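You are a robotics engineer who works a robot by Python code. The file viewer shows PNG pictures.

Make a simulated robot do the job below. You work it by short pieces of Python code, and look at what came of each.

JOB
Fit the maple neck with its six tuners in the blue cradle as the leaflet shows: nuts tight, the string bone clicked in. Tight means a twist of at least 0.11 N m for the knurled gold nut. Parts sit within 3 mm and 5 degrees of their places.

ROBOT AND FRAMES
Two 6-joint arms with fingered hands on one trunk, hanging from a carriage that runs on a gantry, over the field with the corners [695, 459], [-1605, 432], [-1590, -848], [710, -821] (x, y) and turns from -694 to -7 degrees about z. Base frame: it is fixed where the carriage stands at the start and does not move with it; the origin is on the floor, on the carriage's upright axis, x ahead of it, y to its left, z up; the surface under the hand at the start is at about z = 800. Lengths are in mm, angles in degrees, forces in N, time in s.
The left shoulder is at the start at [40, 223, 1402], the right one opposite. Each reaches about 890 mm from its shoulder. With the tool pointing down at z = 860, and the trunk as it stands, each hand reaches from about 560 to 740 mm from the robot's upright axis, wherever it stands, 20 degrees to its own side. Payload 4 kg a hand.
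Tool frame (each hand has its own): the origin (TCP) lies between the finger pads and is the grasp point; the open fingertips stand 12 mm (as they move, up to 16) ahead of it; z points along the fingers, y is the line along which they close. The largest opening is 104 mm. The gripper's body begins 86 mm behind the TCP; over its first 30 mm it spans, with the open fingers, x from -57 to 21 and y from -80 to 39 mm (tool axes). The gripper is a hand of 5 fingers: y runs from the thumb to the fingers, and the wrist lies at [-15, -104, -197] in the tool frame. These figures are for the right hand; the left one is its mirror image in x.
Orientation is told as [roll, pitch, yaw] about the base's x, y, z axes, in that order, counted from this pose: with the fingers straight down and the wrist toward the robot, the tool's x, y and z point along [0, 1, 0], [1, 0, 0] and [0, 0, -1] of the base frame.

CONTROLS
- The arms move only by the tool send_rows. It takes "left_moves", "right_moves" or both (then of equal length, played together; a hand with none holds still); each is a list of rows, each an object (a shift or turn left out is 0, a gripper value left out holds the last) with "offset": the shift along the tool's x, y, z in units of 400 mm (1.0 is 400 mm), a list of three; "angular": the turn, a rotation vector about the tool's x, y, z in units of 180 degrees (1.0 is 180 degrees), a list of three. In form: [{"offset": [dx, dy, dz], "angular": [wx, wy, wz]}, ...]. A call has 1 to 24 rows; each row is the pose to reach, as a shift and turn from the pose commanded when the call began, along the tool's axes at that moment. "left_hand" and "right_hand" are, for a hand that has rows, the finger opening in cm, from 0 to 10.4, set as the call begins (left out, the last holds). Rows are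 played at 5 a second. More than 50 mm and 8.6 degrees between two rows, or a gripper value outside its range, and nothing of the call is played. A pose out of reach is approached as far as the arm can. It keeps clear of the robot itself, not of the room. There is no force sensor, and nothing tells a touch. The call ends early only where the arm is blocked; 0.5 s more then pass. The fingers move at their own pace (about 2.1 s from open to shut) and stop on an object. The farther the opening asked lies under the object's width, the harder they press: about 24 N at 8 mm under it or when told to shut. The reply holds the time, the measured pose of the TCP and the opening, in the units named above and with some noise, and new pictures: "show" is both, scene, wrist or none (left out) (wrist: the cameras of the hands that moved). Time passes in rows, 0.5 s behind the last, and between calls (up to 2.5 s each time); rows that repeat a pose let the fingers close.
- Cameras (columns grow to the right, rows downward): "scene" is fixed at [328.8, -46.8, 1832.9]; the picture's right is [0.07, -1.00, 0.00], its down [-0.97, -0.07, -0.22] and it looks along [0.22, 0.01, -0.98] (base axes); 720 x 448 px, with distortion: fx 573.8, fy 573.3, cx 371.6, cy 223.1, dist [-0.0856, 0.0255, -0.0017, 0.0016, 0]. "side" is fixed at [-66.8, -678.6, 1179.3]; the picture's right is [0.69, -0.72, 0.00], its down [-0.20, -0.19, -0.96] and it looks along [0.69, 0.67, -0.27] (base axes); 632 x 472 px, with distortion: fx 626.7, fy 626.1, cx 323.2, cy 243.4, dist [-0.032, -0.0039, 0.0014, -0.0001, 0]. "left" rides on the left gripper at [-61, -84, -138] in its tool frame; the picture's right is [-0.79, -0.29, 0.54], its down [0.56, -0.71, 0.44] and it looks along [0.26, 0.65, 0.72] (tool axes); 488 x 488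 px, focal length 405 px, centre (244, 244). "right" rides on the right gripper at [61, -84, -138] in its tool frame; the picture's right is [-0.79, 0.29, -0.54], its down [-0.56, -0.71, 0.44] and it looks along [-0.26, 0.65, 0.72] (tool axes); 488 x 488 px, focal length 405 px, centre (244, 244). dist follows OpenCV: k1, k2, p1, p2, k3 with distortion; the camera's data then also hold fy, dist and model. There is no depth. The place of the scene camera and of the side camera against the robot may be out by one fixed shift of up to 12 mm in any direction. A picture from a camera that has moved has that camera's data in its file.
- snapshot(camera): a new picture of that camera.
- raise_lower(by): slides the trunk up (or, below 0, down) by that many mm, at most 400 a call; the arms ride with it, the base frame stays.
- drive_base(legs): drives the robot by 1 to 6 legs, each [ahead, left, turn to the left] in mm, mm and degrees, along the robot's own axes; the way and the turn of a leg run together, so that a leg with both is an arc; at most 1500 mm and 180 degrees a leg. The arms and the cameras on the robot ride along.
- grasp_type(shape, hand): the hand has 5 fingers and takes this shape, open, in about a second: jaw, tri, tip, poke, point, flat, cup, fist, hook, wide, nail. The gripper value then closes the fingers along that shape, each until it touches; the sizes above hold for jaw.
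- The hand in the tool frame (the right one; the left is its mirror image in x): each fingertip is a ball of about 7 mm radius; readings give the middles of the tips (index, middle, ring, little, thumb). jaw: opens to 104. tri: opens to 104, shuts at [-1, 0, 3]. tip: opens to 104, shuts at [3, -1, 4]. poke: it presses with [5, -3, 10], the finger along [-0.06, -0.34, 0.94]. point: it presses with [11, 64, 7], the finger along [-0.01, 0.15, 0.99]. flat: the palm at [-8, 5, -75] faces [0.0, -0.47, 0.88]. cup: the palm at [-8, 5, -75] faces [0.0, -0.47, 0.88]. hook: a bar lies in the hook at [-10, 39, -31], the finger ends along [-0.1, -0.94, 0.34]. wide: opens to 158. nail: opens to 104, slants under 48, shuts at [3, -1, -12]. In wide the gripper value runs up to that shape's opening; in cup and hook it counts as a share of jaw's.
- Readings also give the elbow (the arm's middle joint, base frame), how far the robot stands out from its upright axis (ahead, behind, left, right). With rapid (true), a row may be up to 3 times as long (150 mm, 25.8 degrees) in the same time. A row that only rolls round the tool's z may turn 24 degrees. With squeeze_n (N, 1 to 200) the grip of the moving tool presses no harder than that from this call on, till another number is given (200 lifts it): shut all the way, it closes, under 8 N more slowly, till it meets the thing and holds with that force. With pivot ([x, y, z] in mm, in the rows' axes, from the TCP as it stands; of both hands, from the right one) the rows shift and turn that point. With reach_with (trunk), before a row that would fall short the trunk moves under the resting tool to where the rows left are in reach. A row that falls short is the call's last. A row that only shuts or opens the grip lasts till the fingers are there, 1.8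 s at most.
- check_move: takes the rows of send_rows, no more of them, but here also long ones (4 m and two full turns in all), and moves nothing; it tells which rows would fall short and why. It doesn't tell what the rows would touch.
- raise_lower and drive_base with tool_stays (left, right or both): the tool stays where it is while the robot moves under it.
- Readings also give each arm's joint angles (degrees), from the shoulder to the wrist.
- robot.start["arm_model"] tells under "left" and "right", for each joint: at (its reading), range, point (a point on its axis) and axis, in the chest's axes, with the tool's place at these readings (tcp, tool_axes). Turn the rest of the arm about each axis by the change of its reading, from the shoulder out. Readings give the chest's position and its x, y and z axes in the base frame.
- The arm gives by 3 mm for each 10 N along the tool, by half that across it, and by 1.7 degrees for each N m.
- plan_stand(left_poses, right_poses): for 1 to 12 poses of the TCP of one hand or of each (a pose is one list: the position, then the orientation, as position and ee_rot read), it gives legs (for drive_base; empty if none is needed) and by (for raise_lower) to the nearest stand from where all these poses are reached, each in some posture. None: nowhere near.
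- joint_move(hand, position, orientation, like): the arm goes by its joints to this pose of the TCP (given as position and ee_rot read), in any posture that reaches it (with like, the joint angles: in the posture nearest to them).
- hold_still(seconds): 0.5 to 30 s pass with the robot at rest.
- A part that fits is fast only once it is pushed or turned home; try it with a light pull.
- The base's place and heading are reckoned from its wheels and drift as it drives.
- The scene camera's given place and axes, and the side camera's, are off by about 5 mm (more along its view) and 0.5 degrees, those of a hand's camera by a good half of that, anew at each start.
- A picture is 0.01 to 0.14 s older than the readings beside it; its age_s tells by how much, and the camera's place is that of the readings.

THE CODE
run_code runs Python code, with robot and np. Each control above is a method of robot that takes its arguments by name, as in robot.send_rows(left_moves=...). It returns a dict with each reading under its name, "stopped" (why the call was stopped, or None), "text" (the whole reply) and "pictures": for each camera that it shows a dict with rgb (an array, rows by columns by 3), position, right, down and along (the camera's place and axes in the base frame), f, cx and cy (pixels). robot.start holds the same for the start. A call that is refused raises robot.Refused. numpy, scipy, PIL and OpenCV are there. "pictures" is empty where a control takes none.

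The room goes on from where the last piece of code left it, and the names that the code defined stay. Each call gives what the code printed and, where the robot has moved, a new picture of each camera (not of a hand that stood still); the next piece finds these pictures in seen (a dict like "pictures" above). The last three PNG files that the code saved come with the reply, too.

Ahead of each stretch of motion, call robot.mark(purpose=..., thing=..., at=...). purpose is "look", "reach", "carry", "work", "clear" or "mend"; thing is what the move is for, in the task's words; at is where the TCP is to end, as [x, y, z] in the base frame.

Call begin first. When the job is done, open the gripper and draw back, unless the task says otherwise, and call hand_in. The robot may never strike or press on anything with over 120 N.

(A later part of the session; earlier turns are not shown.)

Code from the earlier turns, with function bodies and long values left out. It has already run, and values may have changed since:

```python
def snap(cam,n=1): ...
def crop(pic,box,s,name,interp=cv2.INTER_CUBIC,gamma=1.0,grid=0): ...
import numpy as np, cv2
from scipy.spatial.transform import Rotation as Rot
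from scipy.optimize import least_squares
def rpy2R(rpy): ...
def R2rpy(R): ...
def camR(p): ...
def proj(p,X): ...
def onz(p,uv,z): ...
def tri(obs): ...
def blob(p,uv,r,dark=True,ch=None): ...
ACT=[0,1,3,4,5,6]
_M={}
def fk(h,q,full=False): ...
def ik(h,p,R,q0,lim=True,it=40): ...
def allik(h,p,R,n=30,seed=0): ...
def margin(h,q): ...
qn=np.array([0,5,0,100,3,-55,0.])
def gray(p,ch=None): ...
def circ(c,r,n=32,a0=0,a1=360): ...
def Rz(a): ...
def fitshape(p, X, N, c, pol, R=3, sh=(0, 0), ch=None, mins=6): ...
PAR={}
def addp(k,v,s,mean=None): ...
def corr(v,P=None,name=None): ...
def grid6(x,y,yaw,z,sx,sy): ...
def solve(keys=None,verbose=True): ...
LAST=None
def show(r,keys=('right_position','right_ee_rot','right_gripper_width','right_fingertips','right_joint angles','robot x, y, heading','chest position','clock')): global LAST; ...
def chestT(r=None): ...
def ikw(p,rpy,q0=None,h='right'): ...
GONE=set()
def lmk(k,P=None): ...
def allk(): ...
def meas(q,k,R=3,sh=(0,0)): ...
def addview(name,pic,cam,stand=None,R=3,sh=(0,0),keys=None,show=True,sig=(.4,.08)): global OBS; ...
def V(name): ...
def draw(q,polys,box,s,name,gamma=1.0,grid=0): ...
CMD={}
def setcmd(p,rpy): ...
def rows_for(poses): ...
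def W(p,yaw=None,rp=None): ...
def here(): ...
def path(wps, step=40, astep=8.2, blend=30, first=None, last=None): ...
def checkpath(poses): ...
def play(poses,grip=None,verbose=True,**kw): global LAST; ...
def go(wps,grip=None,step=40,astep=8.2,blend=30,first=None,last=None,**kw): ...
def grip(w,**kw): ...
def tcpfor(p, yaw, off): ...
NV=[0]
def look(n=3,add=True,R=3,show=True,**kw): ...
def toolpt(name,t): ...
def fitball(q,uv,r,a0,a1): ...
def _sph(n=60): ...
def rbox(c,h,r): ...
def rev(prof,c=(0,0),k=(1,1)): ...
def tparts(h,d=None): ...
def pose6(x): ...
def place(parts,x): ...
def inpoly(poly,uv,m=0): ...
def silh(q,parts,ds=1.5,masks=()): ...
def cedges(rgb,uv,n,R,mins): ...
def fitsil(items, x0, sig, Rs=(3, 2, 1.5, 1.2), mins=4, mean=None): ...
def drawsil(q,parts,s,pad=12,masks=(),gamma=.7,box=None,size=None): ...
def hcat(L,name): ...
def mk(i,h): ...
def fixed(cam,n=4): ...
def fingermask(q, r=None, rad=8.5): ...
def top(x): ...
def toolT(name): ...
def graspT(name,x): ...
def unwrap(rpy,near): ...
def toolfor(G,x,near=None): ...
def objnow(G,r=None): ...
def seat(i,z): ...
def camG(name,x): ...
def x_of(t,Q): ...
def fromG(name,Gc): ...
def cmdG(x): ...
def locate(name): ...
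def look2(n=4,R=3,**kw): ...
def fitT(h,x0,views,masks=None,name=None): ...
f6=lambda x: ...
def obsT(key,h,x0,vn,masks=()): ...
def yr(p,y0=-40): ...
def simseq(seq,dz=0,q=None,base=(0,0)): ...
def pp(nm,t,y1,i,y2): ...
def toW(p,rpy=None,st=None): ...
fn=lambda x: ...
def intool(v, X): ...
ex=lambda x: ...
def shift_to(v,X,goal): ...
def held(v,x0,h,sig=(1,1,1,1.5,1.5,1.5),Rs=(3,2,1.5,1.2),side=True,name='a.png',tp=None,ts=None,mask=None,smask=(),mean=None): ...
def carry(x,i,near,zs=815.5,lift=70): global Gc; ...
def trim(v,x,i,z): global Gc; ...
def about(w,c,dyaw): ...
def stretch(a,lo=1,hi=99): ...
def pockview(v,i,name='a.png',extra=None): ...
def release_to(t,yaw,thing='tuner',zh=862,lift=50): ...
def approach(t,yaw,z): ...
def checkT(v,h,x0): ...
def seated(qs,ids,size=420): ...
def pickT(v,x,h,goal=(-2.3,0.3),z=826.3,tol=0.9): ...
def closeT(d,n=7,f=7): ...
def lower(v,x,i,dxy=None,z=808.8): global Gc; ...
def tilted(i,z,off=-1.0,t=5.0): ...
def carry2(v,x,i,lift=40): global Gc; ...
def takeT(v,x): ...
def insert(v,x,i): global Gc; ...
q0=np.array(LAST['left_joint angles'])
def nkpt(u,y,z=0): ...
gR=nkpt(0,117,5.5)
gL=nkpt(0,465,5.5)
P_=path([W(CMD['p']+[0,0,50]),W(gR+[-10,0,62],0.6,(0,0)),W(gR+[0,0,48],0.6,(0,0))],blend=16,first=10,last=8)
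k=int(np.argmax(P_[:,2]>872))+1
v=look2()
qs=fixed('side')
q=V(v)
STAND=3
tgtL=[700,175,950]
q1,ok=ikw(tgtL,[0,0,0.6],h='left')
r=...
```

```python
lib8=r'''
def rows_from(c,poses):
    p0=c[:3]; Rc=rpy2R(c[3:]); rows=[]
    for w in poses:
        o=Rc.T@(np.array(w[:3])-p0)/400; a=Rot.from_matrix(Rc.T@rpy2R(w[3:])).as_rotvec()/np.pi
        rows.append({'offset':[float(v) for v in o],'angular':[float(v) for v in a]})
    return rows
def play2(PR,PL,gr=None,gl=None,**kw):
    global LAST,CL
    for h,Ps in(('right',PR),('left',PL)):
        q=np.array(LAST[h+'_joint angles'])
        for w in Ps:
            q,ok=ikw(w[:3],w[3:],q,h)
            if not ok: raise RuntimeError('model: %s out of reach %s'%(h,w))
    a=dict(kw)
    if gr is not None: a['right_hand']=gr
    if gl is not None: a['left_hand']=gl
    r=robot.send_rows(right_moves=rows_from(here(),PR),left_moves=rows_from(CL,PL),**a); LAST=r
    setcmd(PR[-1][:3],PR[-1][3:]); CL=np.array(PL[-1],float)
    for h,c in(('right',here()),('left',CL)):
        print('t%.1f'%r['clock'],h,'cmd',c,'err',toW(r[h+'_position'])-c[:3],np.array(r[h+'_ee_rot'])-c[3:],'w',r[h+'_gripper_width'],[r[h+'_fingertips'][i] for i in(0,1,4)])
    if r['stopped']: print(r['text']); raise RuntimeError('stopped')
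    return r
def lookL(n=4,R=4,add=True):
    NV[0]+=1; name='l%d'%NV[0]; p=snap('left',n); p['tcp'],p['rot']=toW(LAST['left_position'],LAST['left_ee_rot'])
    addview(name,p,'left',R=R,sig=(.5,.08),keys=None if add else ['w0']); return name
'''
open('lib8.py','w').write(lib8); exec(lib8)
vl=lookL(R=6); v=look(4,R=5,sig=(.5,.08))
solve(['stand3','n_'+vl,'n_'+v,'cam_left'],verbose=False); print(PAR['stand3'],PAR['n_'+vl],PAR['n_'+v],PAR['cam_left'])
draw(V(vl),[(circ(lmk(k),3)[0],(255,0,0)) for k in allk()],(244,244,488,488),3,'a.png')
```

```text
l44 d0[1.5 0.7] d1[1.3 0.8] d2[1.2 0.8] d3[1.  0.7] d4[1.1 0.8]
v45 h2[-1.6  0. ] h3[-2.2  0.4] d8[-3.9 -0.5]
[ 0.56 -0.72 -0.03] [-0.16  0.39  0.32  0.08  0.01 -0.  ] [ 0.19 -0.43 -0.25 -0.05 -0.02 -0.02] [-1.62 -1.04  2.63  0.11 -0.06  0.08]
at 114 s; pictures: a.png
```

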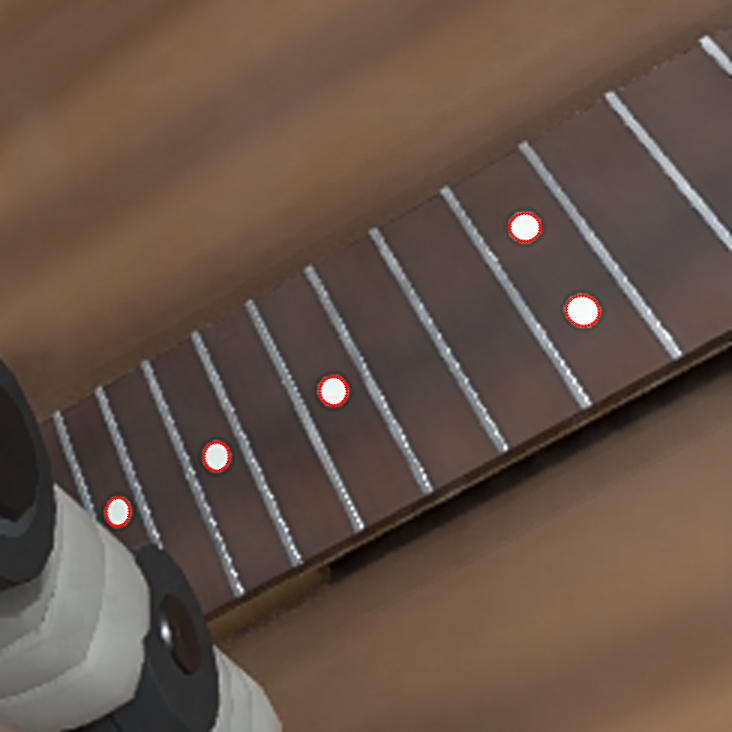

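```python
setcmd(toW([711.6,-172.9,866.6]),[0.05,0.1,0.4]); CL=np.r_[toW([700,175,950]),0,0,0.57]
tR=np.r_[gR+[0,0,1.5],0,0,0.6]; tL=np.r_[gL+[0,0,1.5],0,0,0.6]
s=np.array([0.12,0.33,0.55,0.73,0.86,0.94,0.985,1.0])
PR=[here()+(tR-here())*np.r_[[min(1,u*2)]*2,u**2,[min(1,u*2)]*3] for u in s]
PL=[CL+(tL-CL)*np.r_[[min(1,u*2)]*2,u,[min(1,u*2)]*3] for u in s]
r=play2(PR,PL,None,7.0)
vl=lookL(); v=look(4,sig=(.5,.08))
crop(fixed('side'),(230,220,480,340),6,'a.png',gamma=.7)
```

```text
t116.2 right cmd [ 711.71 -173.36  821.33    0.      0.      0.6 ] err [-3.13 -1.74 -1.73] [ 0.1  0.1 -0.3] w 58.1 [[8.9, 37.8, 3.7], [-9.7, 37.6, 4.2], [0.2, -37.3, 3.1]]
t116.2 left cmd [708.02 174.62 821.33   0.     0.     0.6 ] err [ 0.02 -0.52 -0.93] [ 0.1 -0.1 -0.1] w 69.1 [[-9.5, 42.5, 4.2], [10.3, 42.2, 3.8], [0.5, -43.2, 3.0]]
l46 d2[1.  1.1] d3[1.1 1. ] d4[1.3 1. ]
v47 h1[ 2.3 -0.2] h3[ 3.3 -0.4]
at 116 s; pictures: scene, right, left, side, a.png
```

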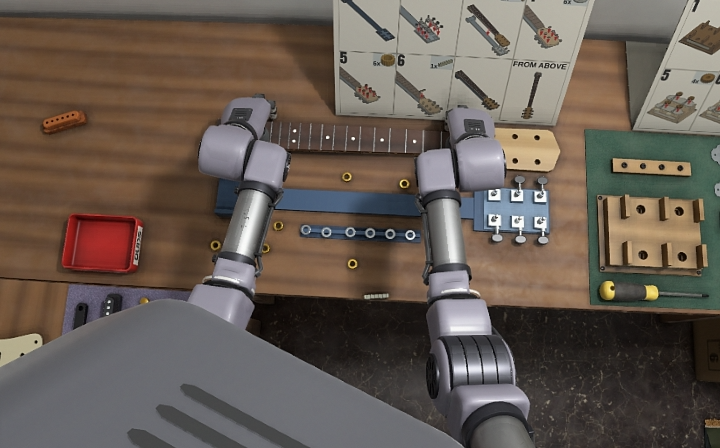

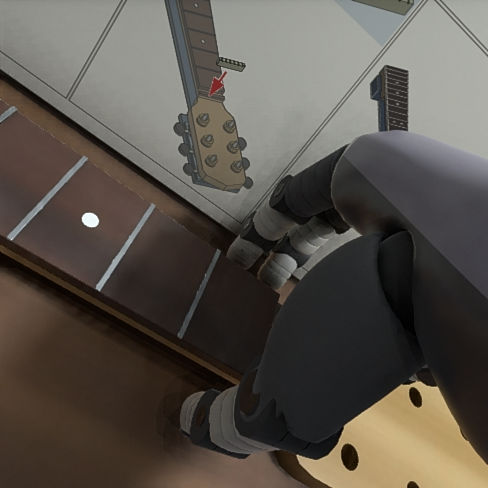

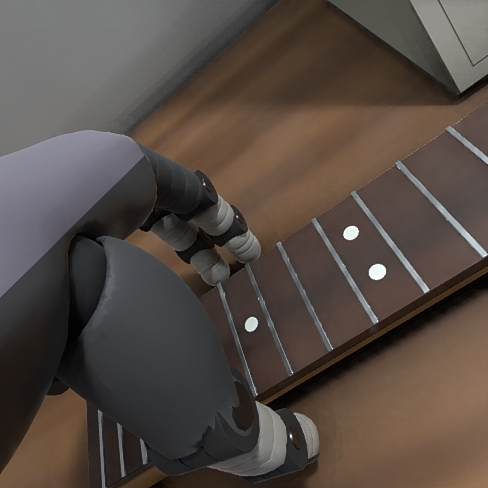

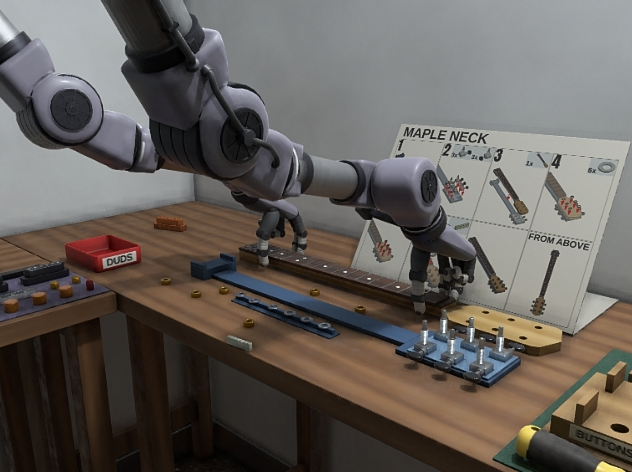

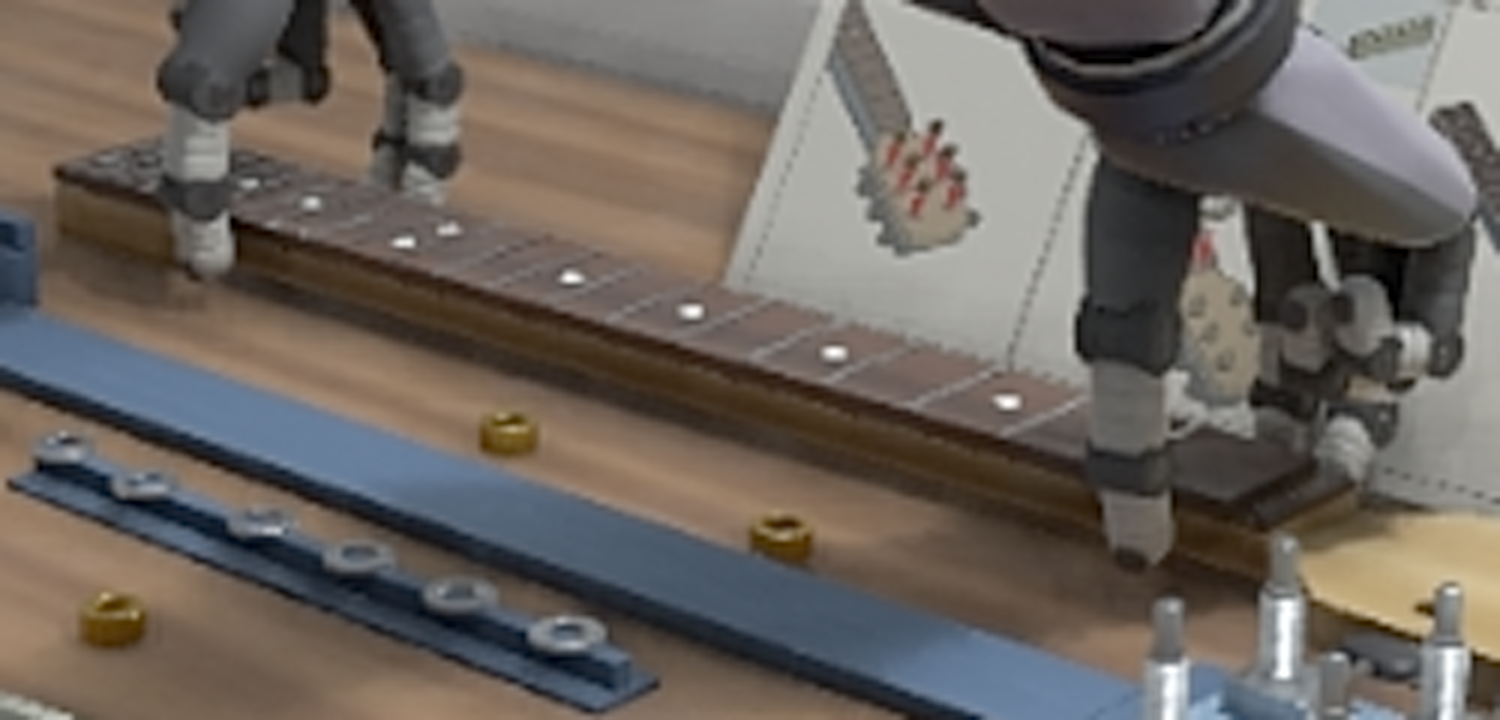

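```python
setcmd([708.9,-175.0,820.6],[0,0,0.4])
tR=np.r_[711.7,-171.5,820.6,0,0,0.6]
r=play2([tR]*7,[CL]*7,0,0,squeeze_n=20)
# the neck as a free body
def neckpts(P=None):
    out={}
    for i,h in enumerate(grid6(0,0,0,0,48,42)): out['h%d'%i]=h
    for i in range(9): out['d%d'%i]=np.array([{3:1,4:-1}.get(i,0)*PAR['dz'][1],PAR['dy'][i],PAR['dz'][0]])
    return out
NP=neckpts()
def neckpose(x0,R=4,cams=('scene','side','right','left'),n=4,name='a.png',sig=(5,5,5,1.5,5,1.5)):
    Q={}
    for c in cams:
        p=snap(c,n); Q[c]=corr(dict(p,cam=c,stand=STAND))
    x=np.array(x0,float)
    for RR in (R,2.5,2):
        t,M=pose6(x); ob=[]
        for c,q in Q.items():
            for k,p in NP.items():
                X=t+M@p; dep=((X-q['position'])@camR(q))[2]
                if dep<60: continue
                uv=proj(q,X)[0]; H,Wd=q['rgb'].shape[:2]
                if not(6<uv[0]<Wd-6 and 6<uv[1]<H-6): continue
                ppm=q['f']/dep
                if k[0]=='d' and ppm<1:
                    g=gray(q); u0,v0=np.round(uv).astype(int); w=int(min(RR,3)); sub=g[v0-w:v0+w+1,u0-w:u0+w+1]; j=np.unravel_index(sub.argmax(),sub.shape)
                    if sub.max()-np.median(sub)<70: continue
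                    o=blob(q,(u0-w+j[1],v0-w+j[0]),3,dark=False)
                    if np.all(np.isfinite(o)): ob.append((c,k,o))
                else:
                    Xc,N=circ(X,5.2 if k[0]=='h' else 3.0); f=fitshape(q,Xc,N,X,1 if k[0]=='h' else -1,RR if ppm<1 else RR*1.8)
                    if f is not None and f[2]>0.72 and abs(f[1])<0.7: ob.append((c,k,f[0]))
        def res(y,det=False):
            t,M=pose6(y); r=[(proj(Q[c],t+M@NP[k])[0]-o)/(0.15 if c in('scene','side') else 1.3) for c,k,o in ob]
            return np.r_[np.concatenate(r),(y-x0)/np.array(sig)]
        s=least_squares(res,x,loss='cauchy',f_scale=2); x=s.x
    sd=np.sqrt(np.diag(np.linalg.inv(s.jac.T@s.jac))); t,M=pose6(x)
    print('neck',x,'sd',sd,'heel',t+M@[0,525,-14])
    for c in Q: print('  ',c,' '.join('%s%s'%(k,np.round(o-proj(Q[c],t+M@NP[k])[0],1)) for cc,k,o in ob if cc==c))
    return x,Q
n=PAR['nk']; xn,Q=neckpose([n[0],n[1],n[3],0,0,n[2]])
```

```text
t118.0 right cmd [ 711.7 -171.5  820.6    0.     0.     0.6] err [ 2.38  1.6  -0.4 ] [0.1 0.2 0.2] w 35.7 [[7.4, 25.3, 4.5], [-10.7, 24.6, 3.9], [0.0, -26.5, 3.3]]
t118.0 left cmd [708.02 174.62 821.33   0.     0.     0.6 ] err [ 0.02 -0.72 -1.13] [ 0.1 -0.1 -0.1] w 44.9 [[-7.3, 30.0, 4.2], [9.4, 31.2, 4.0], [-0.8, -31.2, 3.2]]
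neck [ 712.52 -290.37  814.36   -0.      0.03    0.63] sd [0.13 0.07 0.12 0.03 0.24 0.03] heel [706.74 234.6  800.35]
   scene h1[ 0. -0.] h2[-0.2  0.1] h4[0. 0.] h5[-0.1  0. ] d3[-0.  0.] d4[-0.1  0.1] d5[-0.1 -0.1] d6[ 0.1 -0.1] d7[0.1 0. ] d8[ 0.1 -0.1]
   side h0[-0. -0.] h1[0.1 0.1] h2[ 0.  -0.1] h4[-0.2 -0. ] h5[0. 0.] d1[ 0.9 -0.4] d2[-0.  0.] d3[-0.1  0.3] d4[ 0.1 -0.1] d5[-0.  0.] d6[ 0.1 -0. ] d7[-0.3 -0. ] d8[-0. -0.]
   right h1[ 0.3 -0.5] h3[ 0.4 -0.8] d8[ 1.5 -0.1]
   left d2[0.7 1.2] d3[0.8 1.1] d4[0.9 1.2]
at 118 s; pictures: scene, right, left, side
```

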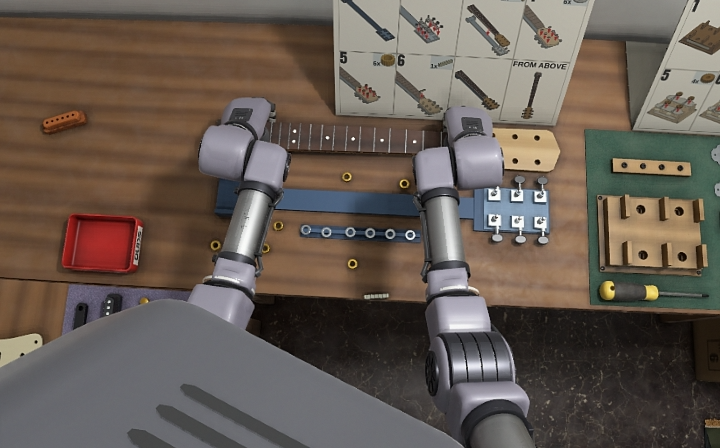

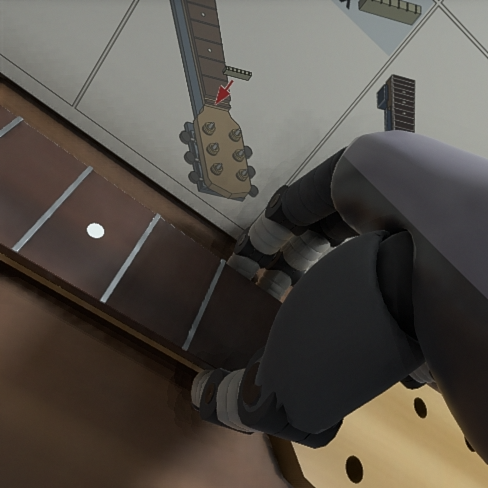

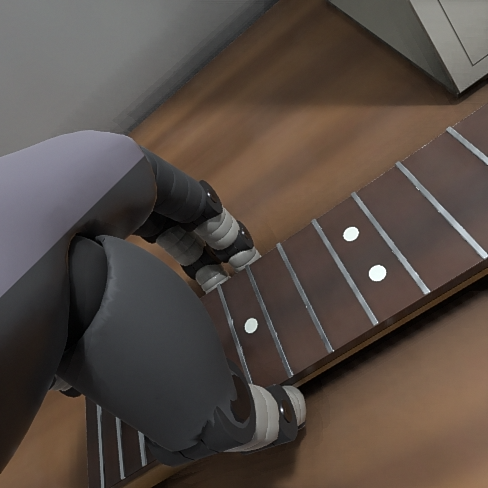

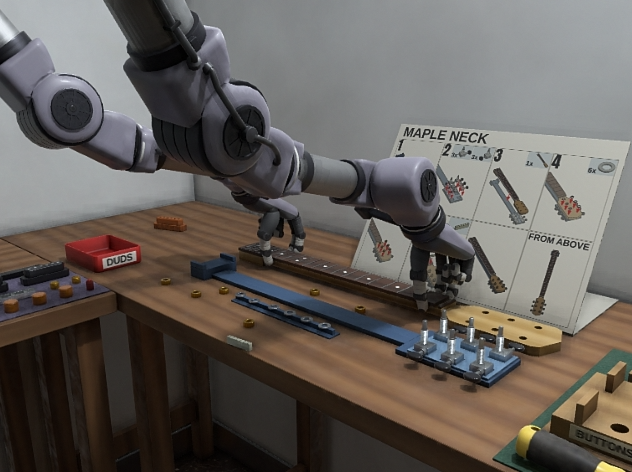

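```python
def nseat(dz=0):
    c=PAR['cr']; p=np.array([c[0],c[1],0])+Rz(c[2])@[0,2.5,0]; return np.array([p[0],p[1],c[3]-3+11.05+14+dz,0,0,c[2]])
def both(xfrom,xs):
    t0,Q0=pose6(xfrom); PR=[];PL=[]
    for x in xs:
        t,Q=pose6(x); D=Q@Q0.T
        for c,Ls in((here(),PR),(CL,PL)): Ls.append(np.r_[t+D@(c[:3]-t0),R2rpy(D@rpy2R(c[3:]))])
    return PR,PL
xn[4]=0; hv=nseat(39); print(hv)
keep=dict(CMD); setcmd(xn[:3],xn[3:])
xs=path([xn+[0,0,66,0,0,0],hv+[0,0,8,0,0,0],hv],step=25,blend=14,first=5,last=4); CMD.update(keep)
PR,PL=both(xn,xs); print(len(xs))
robot.mark(purpose='carry',thing='neck',at=[float(u) for u in PR[-1][:3]-[0,0,39]])
r=play2(PR,PL)
GONE|={'h%d'%i for i in range(6)}|{'d%d'%i for i in range(9)}|{'p%d'%i for i in range(6)}
xn,Q=neckpose(hv-[0,0,2,0,0,0],R=5); print('seat',nseat(), 'heel',pose6(nseat())[0]+pose6(nseat())[1]@[0,525,-14])
crop(Q['side'],(390,270,560,400),8,'a.png',gamma=.75); crop(Q['scene'],(470,165,580,250),10,'b.png')
```

```text
[ 595.98 -291.59  872.45    0.      0.      0.58]
12
t119.8 right cmd [ 595.26 -172.72  878.69    0.     -0.      0.55] err [88.12  1.14  9.01] [0.1  0.2  0.25] w 35.4 [[7.4, 25.3, 4.5], [-10.7, 24.6, 3.9], [-0.2, -28.6, 3.1]]
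t119.8 left cmd [591.87 173.4  879.42   0.    -0.     0.55] err [92.48  0.31  6.68] [-0.   -0.1  -0.05] w 44.6 [[-7.3, 30.0, 4.2], [9.4, 31.2, 4.0], [1.0, -31.0, 2.8]]
Traceback (most recent call last):
  File "code81", line 17, in <module>
    xn,Q=neckpose(hv-[0,0,2,0,0,0],R=5); print('seat',nseat(), 'heel',pose6(nseat())[0]+pose6(nseat())[1]@[0,525,-14])
         ~~~~~~~~^^^^^^^^^^^^^^^^^^^^^^
  File "code80", line 37, in neckpose
    s=least_squares(res,x,loss='cauchy',f_scale=2); x=s.x
  File "code80", line 36, in res
    return np.r_[np.concatenate(r),(y-x0)/np.array(sig)]
                 ~~~~~~~~~~~~~~^^^
ValueError: need at least one array to concatenate
at 120 s; pictures: scene, right, left, side
```

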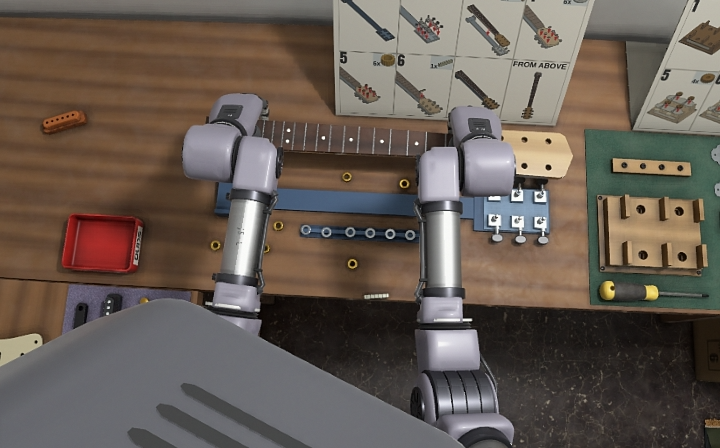

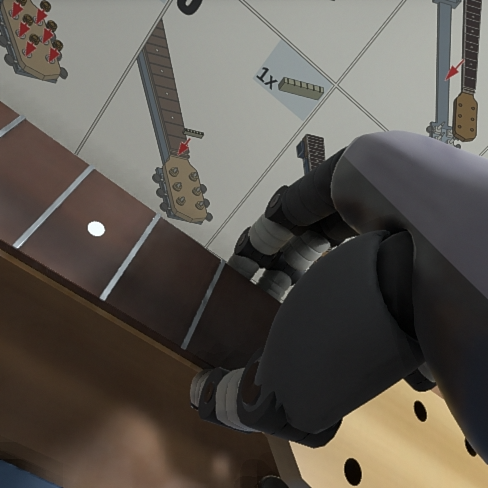

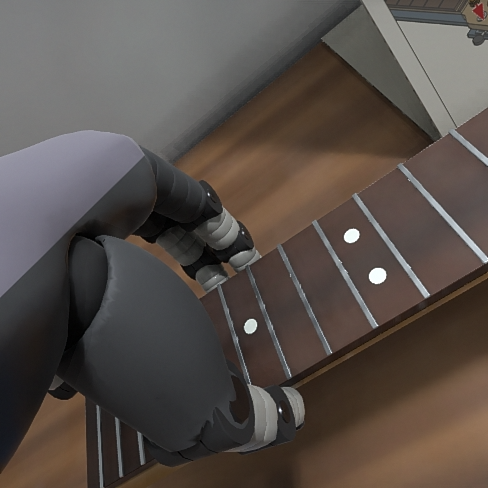

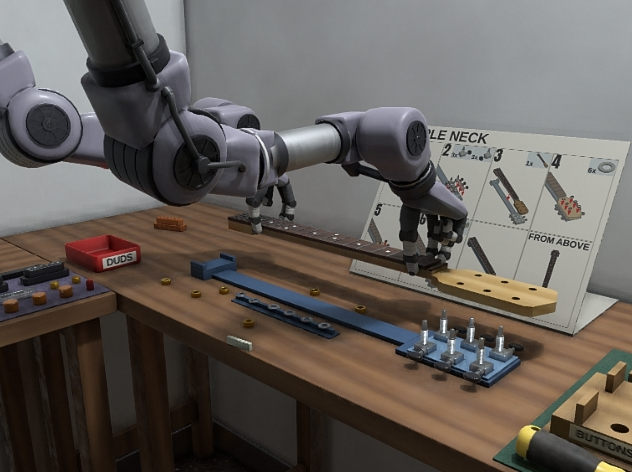

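```python
print(LAST['text']); print(xs)
```

```text
clock: 119.8
left_position: [683.6, 174.5, 886.1]
left_ee_rot: [0.0, -0.1, 0.5]
left_gripper_width: 44.6
left_shape: tri
left_fingertips: [[-7.3, 30.0, 4.2], [9.4, 31.2, 4.0], [27.5, -4.7, -64.8], [42.8, -8.0, -70.2], [1.0, -31.0, 2.8]]
left_joint angles: [20.3, -12.0, 0.0, 71.9, -14.1, -55.4, 4.8]
left_elbow: [265.4, 151.5, 1097.6]
left hand out of reach, approached as far as the arm can: row 6 (row 6: the arm would meet the robot's body; short by 13.0 mm and 0.0 degrees)
right_position: [682.8, -170.8, 887.7]
right_ee_rot: [0.1, 0.2, 0.8]
right_gripper_width: 35.4
right_shape: tri
right_fingertips: [[7.4, 25.3, 4.5], [-10.7, 24.6, 3.9], [-27.2, -5.1, -64.8], [-43.2, -7.7, -69.9], [-0.2, -28.6, 3.1]]
right_joint angles: [20.2, -11.9, 0.0, 72.3, -13.2, -56.0, 3.5]
right_elbow: [263.5, -150.4, 1096.5]
right hand out of reach, approached as far as the arm can: row 6 (row 6: the arm would meet the robot's body; short by 7.0 mm and 0.0 degrees)
left joints allow a turn about the tool's z of: [90.0, 0.0]
right joints allow a turn about the tool's z of: [0.0, -90.0]
trunk travel left (down, up): [-575.0, 225.0]
robot x, y, heading: [77.5, -3.0, 0.3]
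stands out: [668.0, 94.0, 289.0, 289.0]
chest position: [80.2, 0.8, 1402.5]
chest axes: [[1.0, 0.0027, -0.0002], [-0.0027, 1.0, 0.0], [0.0002, 0.0, 1.0]]
[[ 712.52 -290.37  818.95   -0.      0.      0.63]
 [ 712.52 -290.37  827.06   -0.      0.      0.63]
 [ 712.52 -290.37  843.52   -0.      0.      0.63]
 [ 712.52 -290.37  866.15   -0.      0.      0.63]
 [ 698.53 -290.52  880.37   -0.      0.      0.63]
 [ 675.6  -290.76  880.39   -0.      0.      0.62]
 [ 652.68 -291.    880.41   -0.      0.      0.61]
 [ 630.13 -291.24  880.42   -0.      0.      0.6 ]
 [ 612.26 -291.42  880.44   -0.      0.      0.59]
 [ 600.32 -291.55  879.65   -0.      0.      0.59]
 [ 595.98 -291.59  876.12    0.      0.      0.58]
 [ 595.98 -291.59  872.45    0.      0.      0.58]]
at 120 s; pictures: none, as the robot has not moved
```

```python
setcmd(toW(LAST['right_position']),[0.1,0.2,0.75]); CL=np.r_[toW(LAST['left_position']),0,-0.1,0.5]
p=(CMD['p']-np.array([714.1,-169.9,820.2]))
xn,Q=neckpose([712.5+p[0]-2,-290.4+p[1],814.4+p[2]-1,0,0,-0.4],R=5)
d=nseat()[0]-xn[0]-8; print(d)
b0=np.array(LAST['chest position'])
r=robot.drive_base(legs=[[float(d),0,0]]); STAND=4; addp('stand4',PAR['stand3'],[2,2,.15]); show(r,('right_position','left_position','right_ee_rot','left_ee_rot','chest position','robot x, y, heading','clock'))
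db=np.array(r['chest position'])-b0
setcmd(toW(LAST['right_position']),[0.1,0.2,0.75]); CL=np.r_[toW(LAST['left_position']),0,-0.1,0.5]
xn,Q=neckpose(xn+np.r_[db,0,0,0],R=5); print('seat',nseat(), 'heel',pose6(nseat())[0]+pose6(nseat())[1]@[0,525,-14])
```

```text
neck [ 680.9  -290.77  881.35    0.     -0.22   -0.26] sd [0.13 0.07 0.1  0.03 0.21 0.03] heel [683.31 234.22 867.37]
   scene h1[-0.1  0. ] h2[ 0.2 -0.2] h4[-0.1  0. ] h5[0. 0.] d1[-3.9 -1.1] d3[-0.  -0.1] d4[ 0.  -0.1] d5[-0.1 -0.2] d6[ 0.1 -0.1] d7[ 0.  -0.1] d8[-0.1 -0.1]
   side h0[0.1 0. ] h1[-0.  0.] h2[0. 0.] h3[-0.   0.1] h4[-0.2  0. ] h5[0.1 0. ] d2[0.  0.1] d3[-0.1  0.3] d4[-0.1 -0.1] d5[-0.3 -0.1] d6[-0.2 -0. ] d7[-0.1 -0.2] d8[0. 0.]
   right h1[1.5 1.1] h3[2.1 1.2] d8[2.8 0.9]
   left d2[1.3 1. ] d3[1.7 0.7] d4[1.9 0.8]
-92.9187175960974
stopped: None | position [590.0, -170.1, 885.9] | left_position [590.5, 174.4, 887.0] | ee_rot [0.1, 0.2, 0.8] | left_ee_rot [0.0, 0.0, 0.6] | chest position [-11.1, 0.2, 1402.2] | robot x, y, heading [-12.6, 0.8, 0.5] | clock 121.4
neck [ 588.93 -290.61  880.17    0.1    -0.06   -0.14] sd [0.11 0.07 0.09 0.02 0.19 0.02] heel [590.24 234.41 867.09]
   scene h1[-0.1  0. ] h2[-0. -0.] h4[-0.1  0. ] h5[ 0.1 -0. ] d0[1.3 2.9] d2[ 0.7 -0.5] d3[0. 0.] d4[-0.   0.2] d5[-0.1  0. ] d6[0.  0.1] d7[-0.1  0.1] d8[-0.2 -0.1]
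   side h0[0.1 0. ] h1[-0.  0.] h2[-0.1 -0. ] h3[-0.1 -0. ] h4[0.1 0. ] h5[-0.1  0.1] d2[-0. -0.] d3[0.  0.2] d4[0.1 0. ] d5[ 0.  -0.2] d6[-0.1  0. ] d7[ 0. -0.] d8[-0.  -0.1]
   right h1[ 1.5 -2.1] h3[ 2.  -2.5] d8[ 2.9 -2.3]
   left d2[ 0.5 -0.6] d3[ 1.1 -1.6] d4[ 1.5 -1.5]
seat [ 595.98 -291.59  833.45    0.      0.      0.58] heel [590.64 233.38 819.45]
at 121 s; pictures: scene, right, left, side
```

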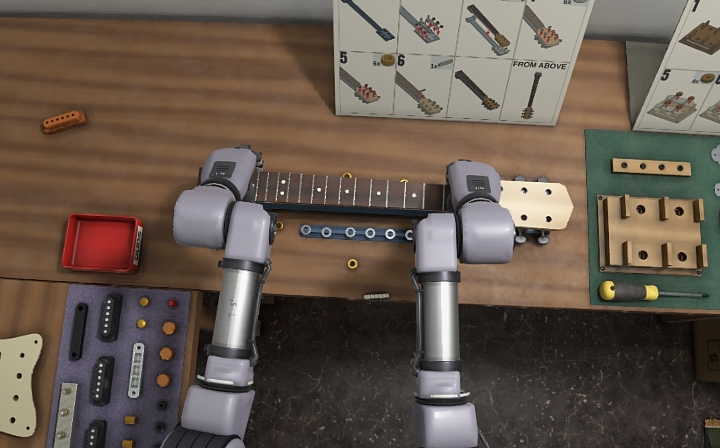

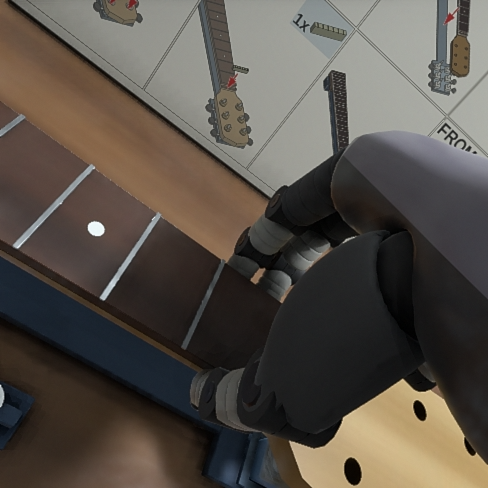

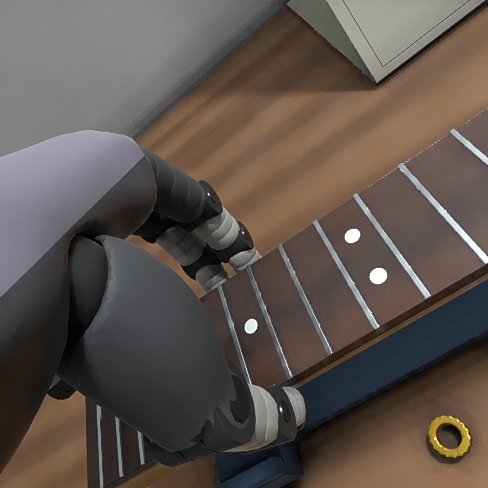

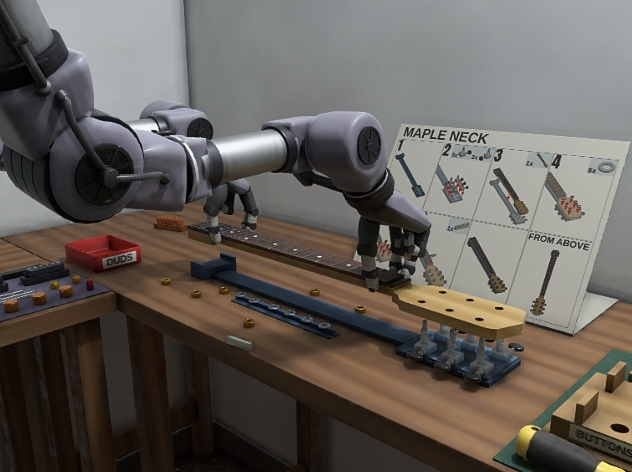

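```python
def nmove(xn,tgt,fr=(0.4,0.8,1.0),lat=None):
    xs=[]
    for k,u in enumerate(fr):
        f=np.full(6,u if lat is None else lat[k]); f[2]=u; xs.append(xn+(tgt-xn)*f)
    PR,PL=both(xn,xs); r=play2(PR,PL)
    if 'out of reach' in r['text']: print(r['text'])
    return r
t=nseat(36.8)
r=nmove(xn,t,(0.2,0.55,0.85,1.0),(0.4,0.85,1,1))
xn,Q=neckpose(t,R=4); print('seat',nseat(), 'heel',pose6(nseat())[0]+pose6(nseat())[1]@[0,525,-14])
crop(Q['side'],(390,290,540,400),8,'a.png',gamma=.7)
```

```text
t123.3 right cmd [ 596.12 -171.81  875.76    0.      0.26    1.47] err [ 0.26 -1.14 -0.06] [-0.   -0.06  0.23] w 35.4 [[7.4, 25.3, 4.5], [-10.7, 24.6, 3.9], [0.0, -26.8, 3.2]]
t123.3 left cmd [592.43 172.67 876.26  -0.1   -0.04   1.22] err [ 1.41  1.58 -1.36] [0.2  0.14 0.08] w 43.9 [[-7.3, 30.0, 4.2], [9.4, 31.2, 4.0], [0.0, -31.5, 3.2]]
neck [ 595.3  -291.92  870.07   -0.03   -0.05    0.42] sd [0.12 0.07 0.1  0.02 0.2  0.02] heel [591.42 233.05 855.75]
   scene h1[ 0.2 -0.1] h2[ 0.1 -0.1] h4[0.1 0. ] h5[0.  0.1] d0[1.7 1.4] d2[ 0.9 -1. ] d3[ 0.  -0.1] d4[-0.  -0.1] d5[-0.  -0.2] d6[0.1 0. ] d7[-0.1 -0.1] d8[ 0.  -0.1]
   side h0[0. 0.] h1[0.  0.1] h2[-0.1  0.1] h3[-0.1  0.1] h4[0. 0.] h5[-0.  0.] d1[0. 0.] d2[-0.   0.1] d3[-0.1  0.1] d4[-0.2  0. ] d5[-0.2 -0. ] d6[ 0.  -0.1] d7[-0.3  0. ] d8[-0.1 -0.1]
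   right h1[ 0.3 -1.2] h3[ 1.1 -1.8] d8[ 3.7 -0.8]
   left 
seat [ 595.98 -291.59  833.45    0.      0.      0.58] heel [590.64 233.38 819.45]
at 123 s; pictures: scene, right, left, side, a.png
```

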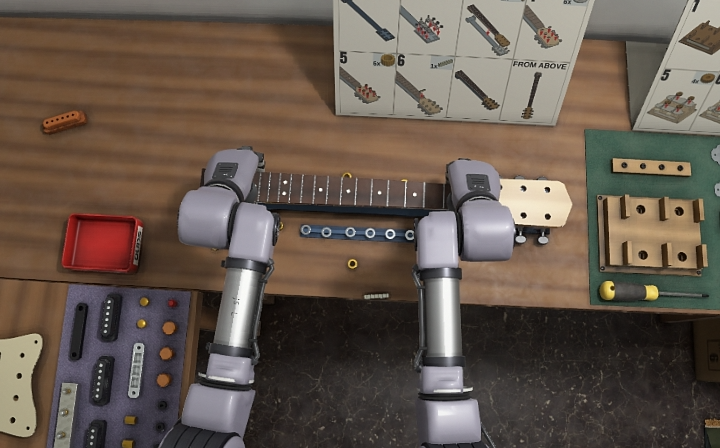

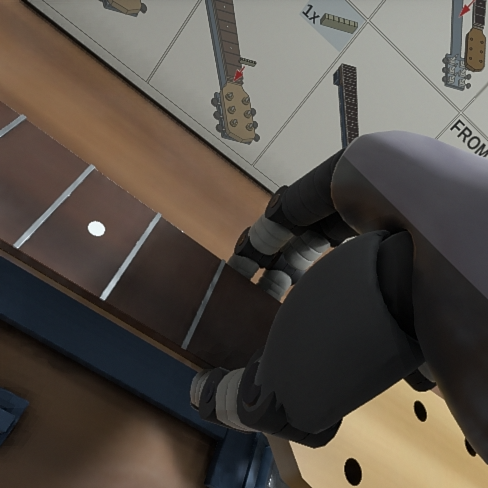

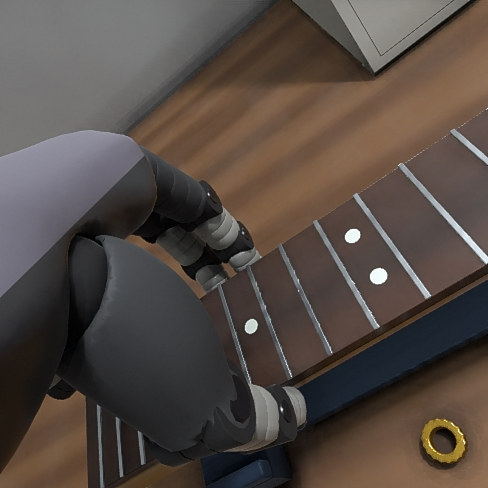

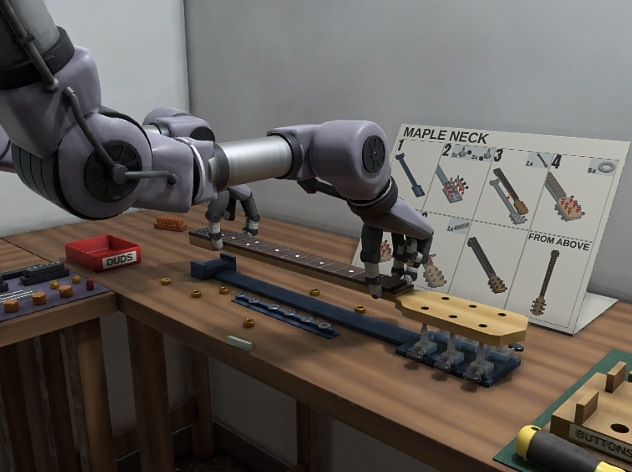

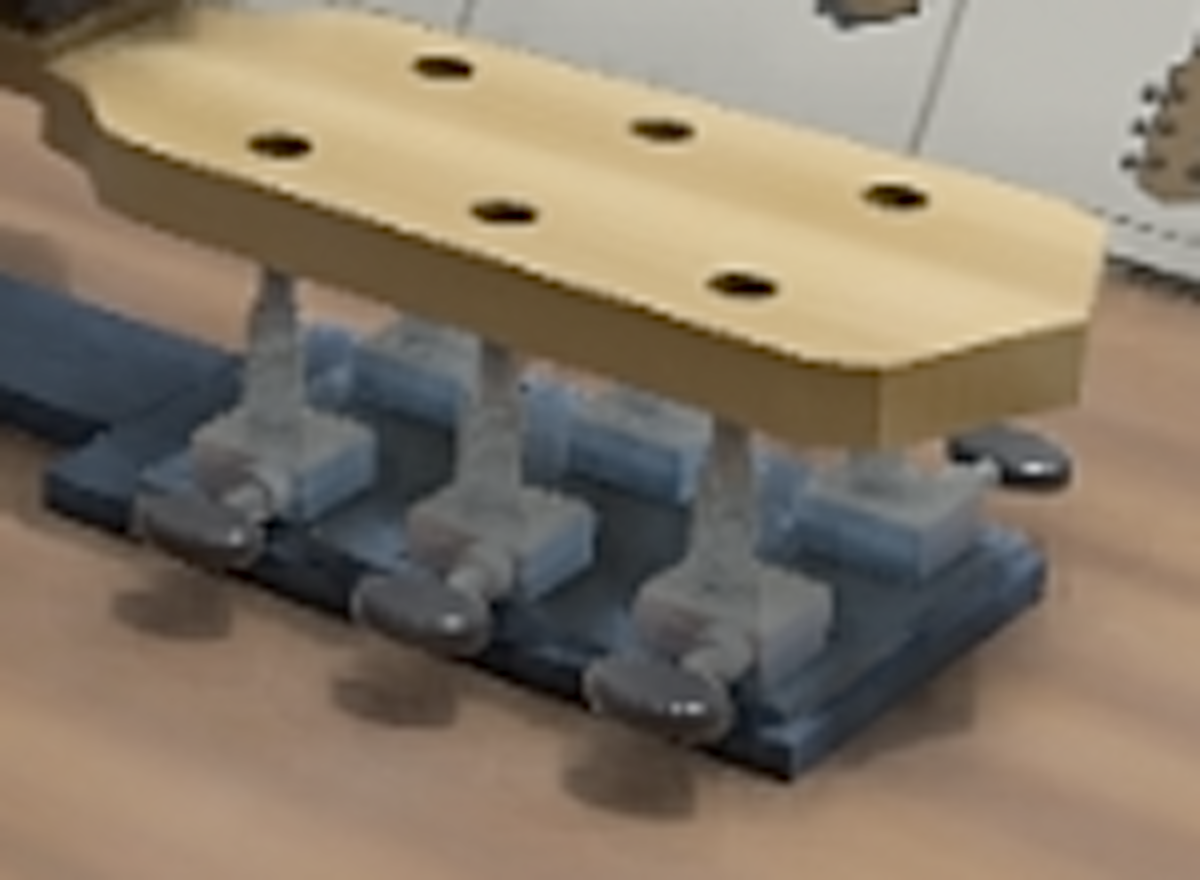

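```python
t=nseat(22.8)
r=nmove(xn,t,(0.2,0.5,0.8,1.0),(0.7,1,1,1))
xn,Q=neckpose(t,R=3); print('seat',nseat(), 'heel',pose6(nseat())[0]+pose6(nseat())[1]@[0,525,-14])
```

```text
t125.0 right cmd [ 596.48 -171.48  862.01    0.04    0.31    1.63] err [-0.4   0.73  1.49] [-0.04 -0.11  0.07] w 35.4 [[7.4, 25.3, 4.5], [-10.7, 24.6, 3.9], [0.0, -26.8, 3.2]]
t125.0 left cmd [591.84 172.99 862.72  -0.06   0.01   1.38] err [-0.89  0.07 -0.52] [-0.04 -0.01  0.02] w 43.9 [[-7.3, 30.0, 4.2], [9.4, 31.2, 4.0], [0.0, -31.5, 3.2]]
neck [ 595.22 -291.38  856.76   -0.05    0.02    0.54] sd [0.12 0.07 0.1  0.02 0.2  0.02] heel [590.25 233.58 842.3 ]
   scene h1[-0.2  0. ] h2[-0.1  0. ] h4[-0.1  0.1] h5[-0.3  0. ] d0[0.4 1.3] d1[3.7 0.8] d2[ 3.  -0.7] d3[-0.1  0. ] d4[-0. -0.] d5[0.  0.1] d6[ 0.1 -0.1] d7[-0. -0.] d8[ 0.  -0.1]
   side h0[-0. -0.] h1[ 0. -0.] h2[0.1 0. ] h3[-0.1 -0. ] h4[0. 0.] h5[ 0.1 -0.1] d1[0.2 0.2] d2[ 0.1 -0.1] d3[-0.1 -0.2] d4[-0.1 -0. ] d5[0.1 0. ] d6[0.1 0. ] d7[-0.1 -0.1] d8[-0. -0.]
   right h1[ 3.3 -1.5]
   left d2[2.6 0.5] d3[ 3.5 -0.1] d4[4.  0.1]
seat [ 595.98 -291.59  833.45    0.      0.      0.58] heel [590.64 233.38 819.45]
at 125 s; pictures: scene, right, left, side
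```

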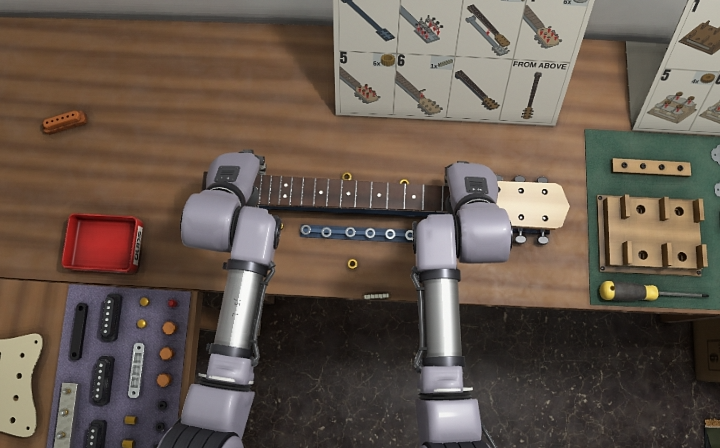

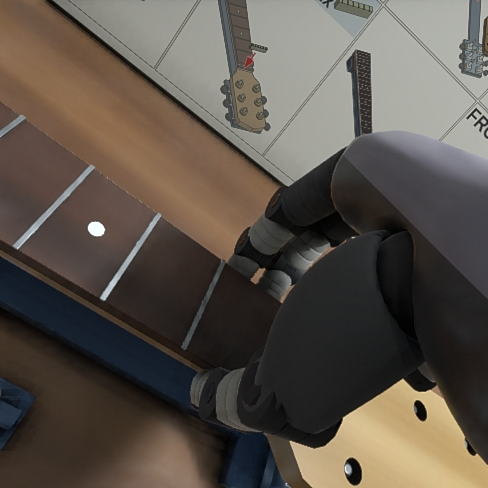

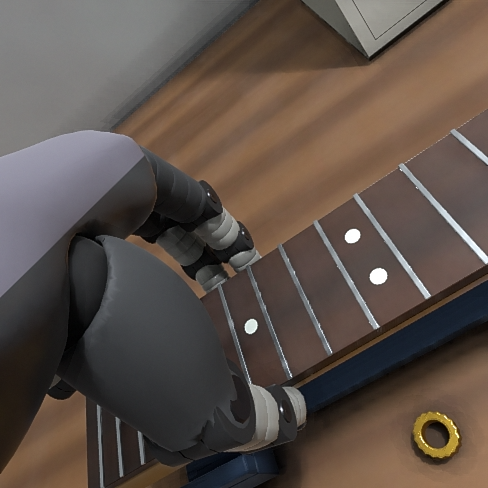

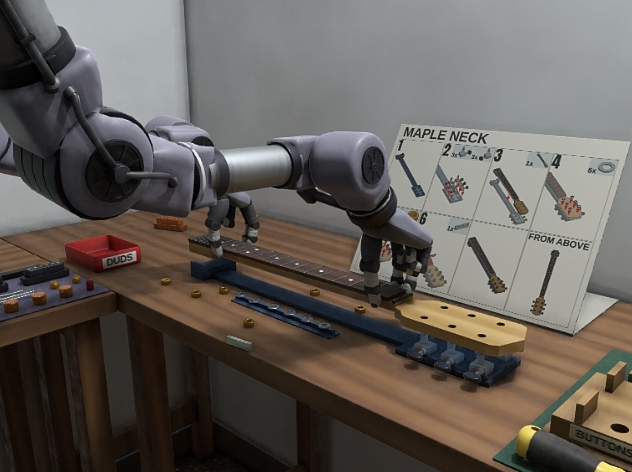

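```python
t=nseat(14.5); t[0]+=0.2
r=nmove(xn,t,(0.08,0.25,0.5,0.75,1.0),(1,1,1,1,1))
xn,Q=neckpose(t,R=3); print('seat',nseat(), 'heel',pose6(nseat())[0]+pose6(nseat())[1]@[0,525,-14])
crop(Q['side'],(390,300,540,400),8,'a.png',gamma=.7)
```

```text
t126.9 right cmd [ 597.36 -171.69  853.31    0.09    0.29    1.68] err [ 1.02 -1.15  1.09] [-0.09 -0.09  0.02] w 35.4 [[7.4, 25.3, 4.5], [-10.7, 24.6, 3.9], [0.0, -26.8, 3.2]]
t126.9 left cmd [592.46 172.77 854.31  -0.01  -0.01   1.43] err [ 0.09  1.09 -0.71] [-0.09  0.01 -0.13] w 44.1 [[-7.3, 30.0, 4.2], [9.4, 31.2, 4.0], [-1.1, -30.3, 2.9]]
neck [ 597.33 -291.57  847.78    0.05    0.16    0.84] sd [0.13 0.08 0.1  0.02 0.2  0.02] heel [589.63 233.39 834.24]
   scene h1[ 0.3 -0.3] h2[ 0.4 -0. ] h4[ 0.3 -0.1] h5[ 0.1 -0.1] d0[1.3 1.7] d2[ 1.1 -0.7] d3[ 0. -0.] d4[-0.1  0. ] d5[-0.1 -0. ] d6[-0.  -0.1] d7[-0.1 -0.1] d8[0. 0.]
   side h0[-0.1  0. ] h1[-0.2 -0. ] h2[-0.2  0.1] h3[-0.1  0.1] h4[-0.1 -0. ] h5[-0.1  0.1] d1[0.1 0. ] d2[ 0.  -0.2] d3[ 0. -0.] d4[-0.2 -0.1] d5[-0.1  0.2] d6[-0.1  0.1] d7[-0.  -0.1] d8[0.  0.1]
   right h1[ 0. -1.] h3[ 0.6 -1.3] d8[ 1.6 -0.8]
   left d2[ 3.3 -0.3] d3[ 3.8 -0.6] d4[ 4.1 -0.5]
seat [ 595.98 -291.59  833.45    0.      0.      0.58] heel [590.64 233.38 819.45]
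at 127 s; pictures: scene, right, left, side, a.png
```

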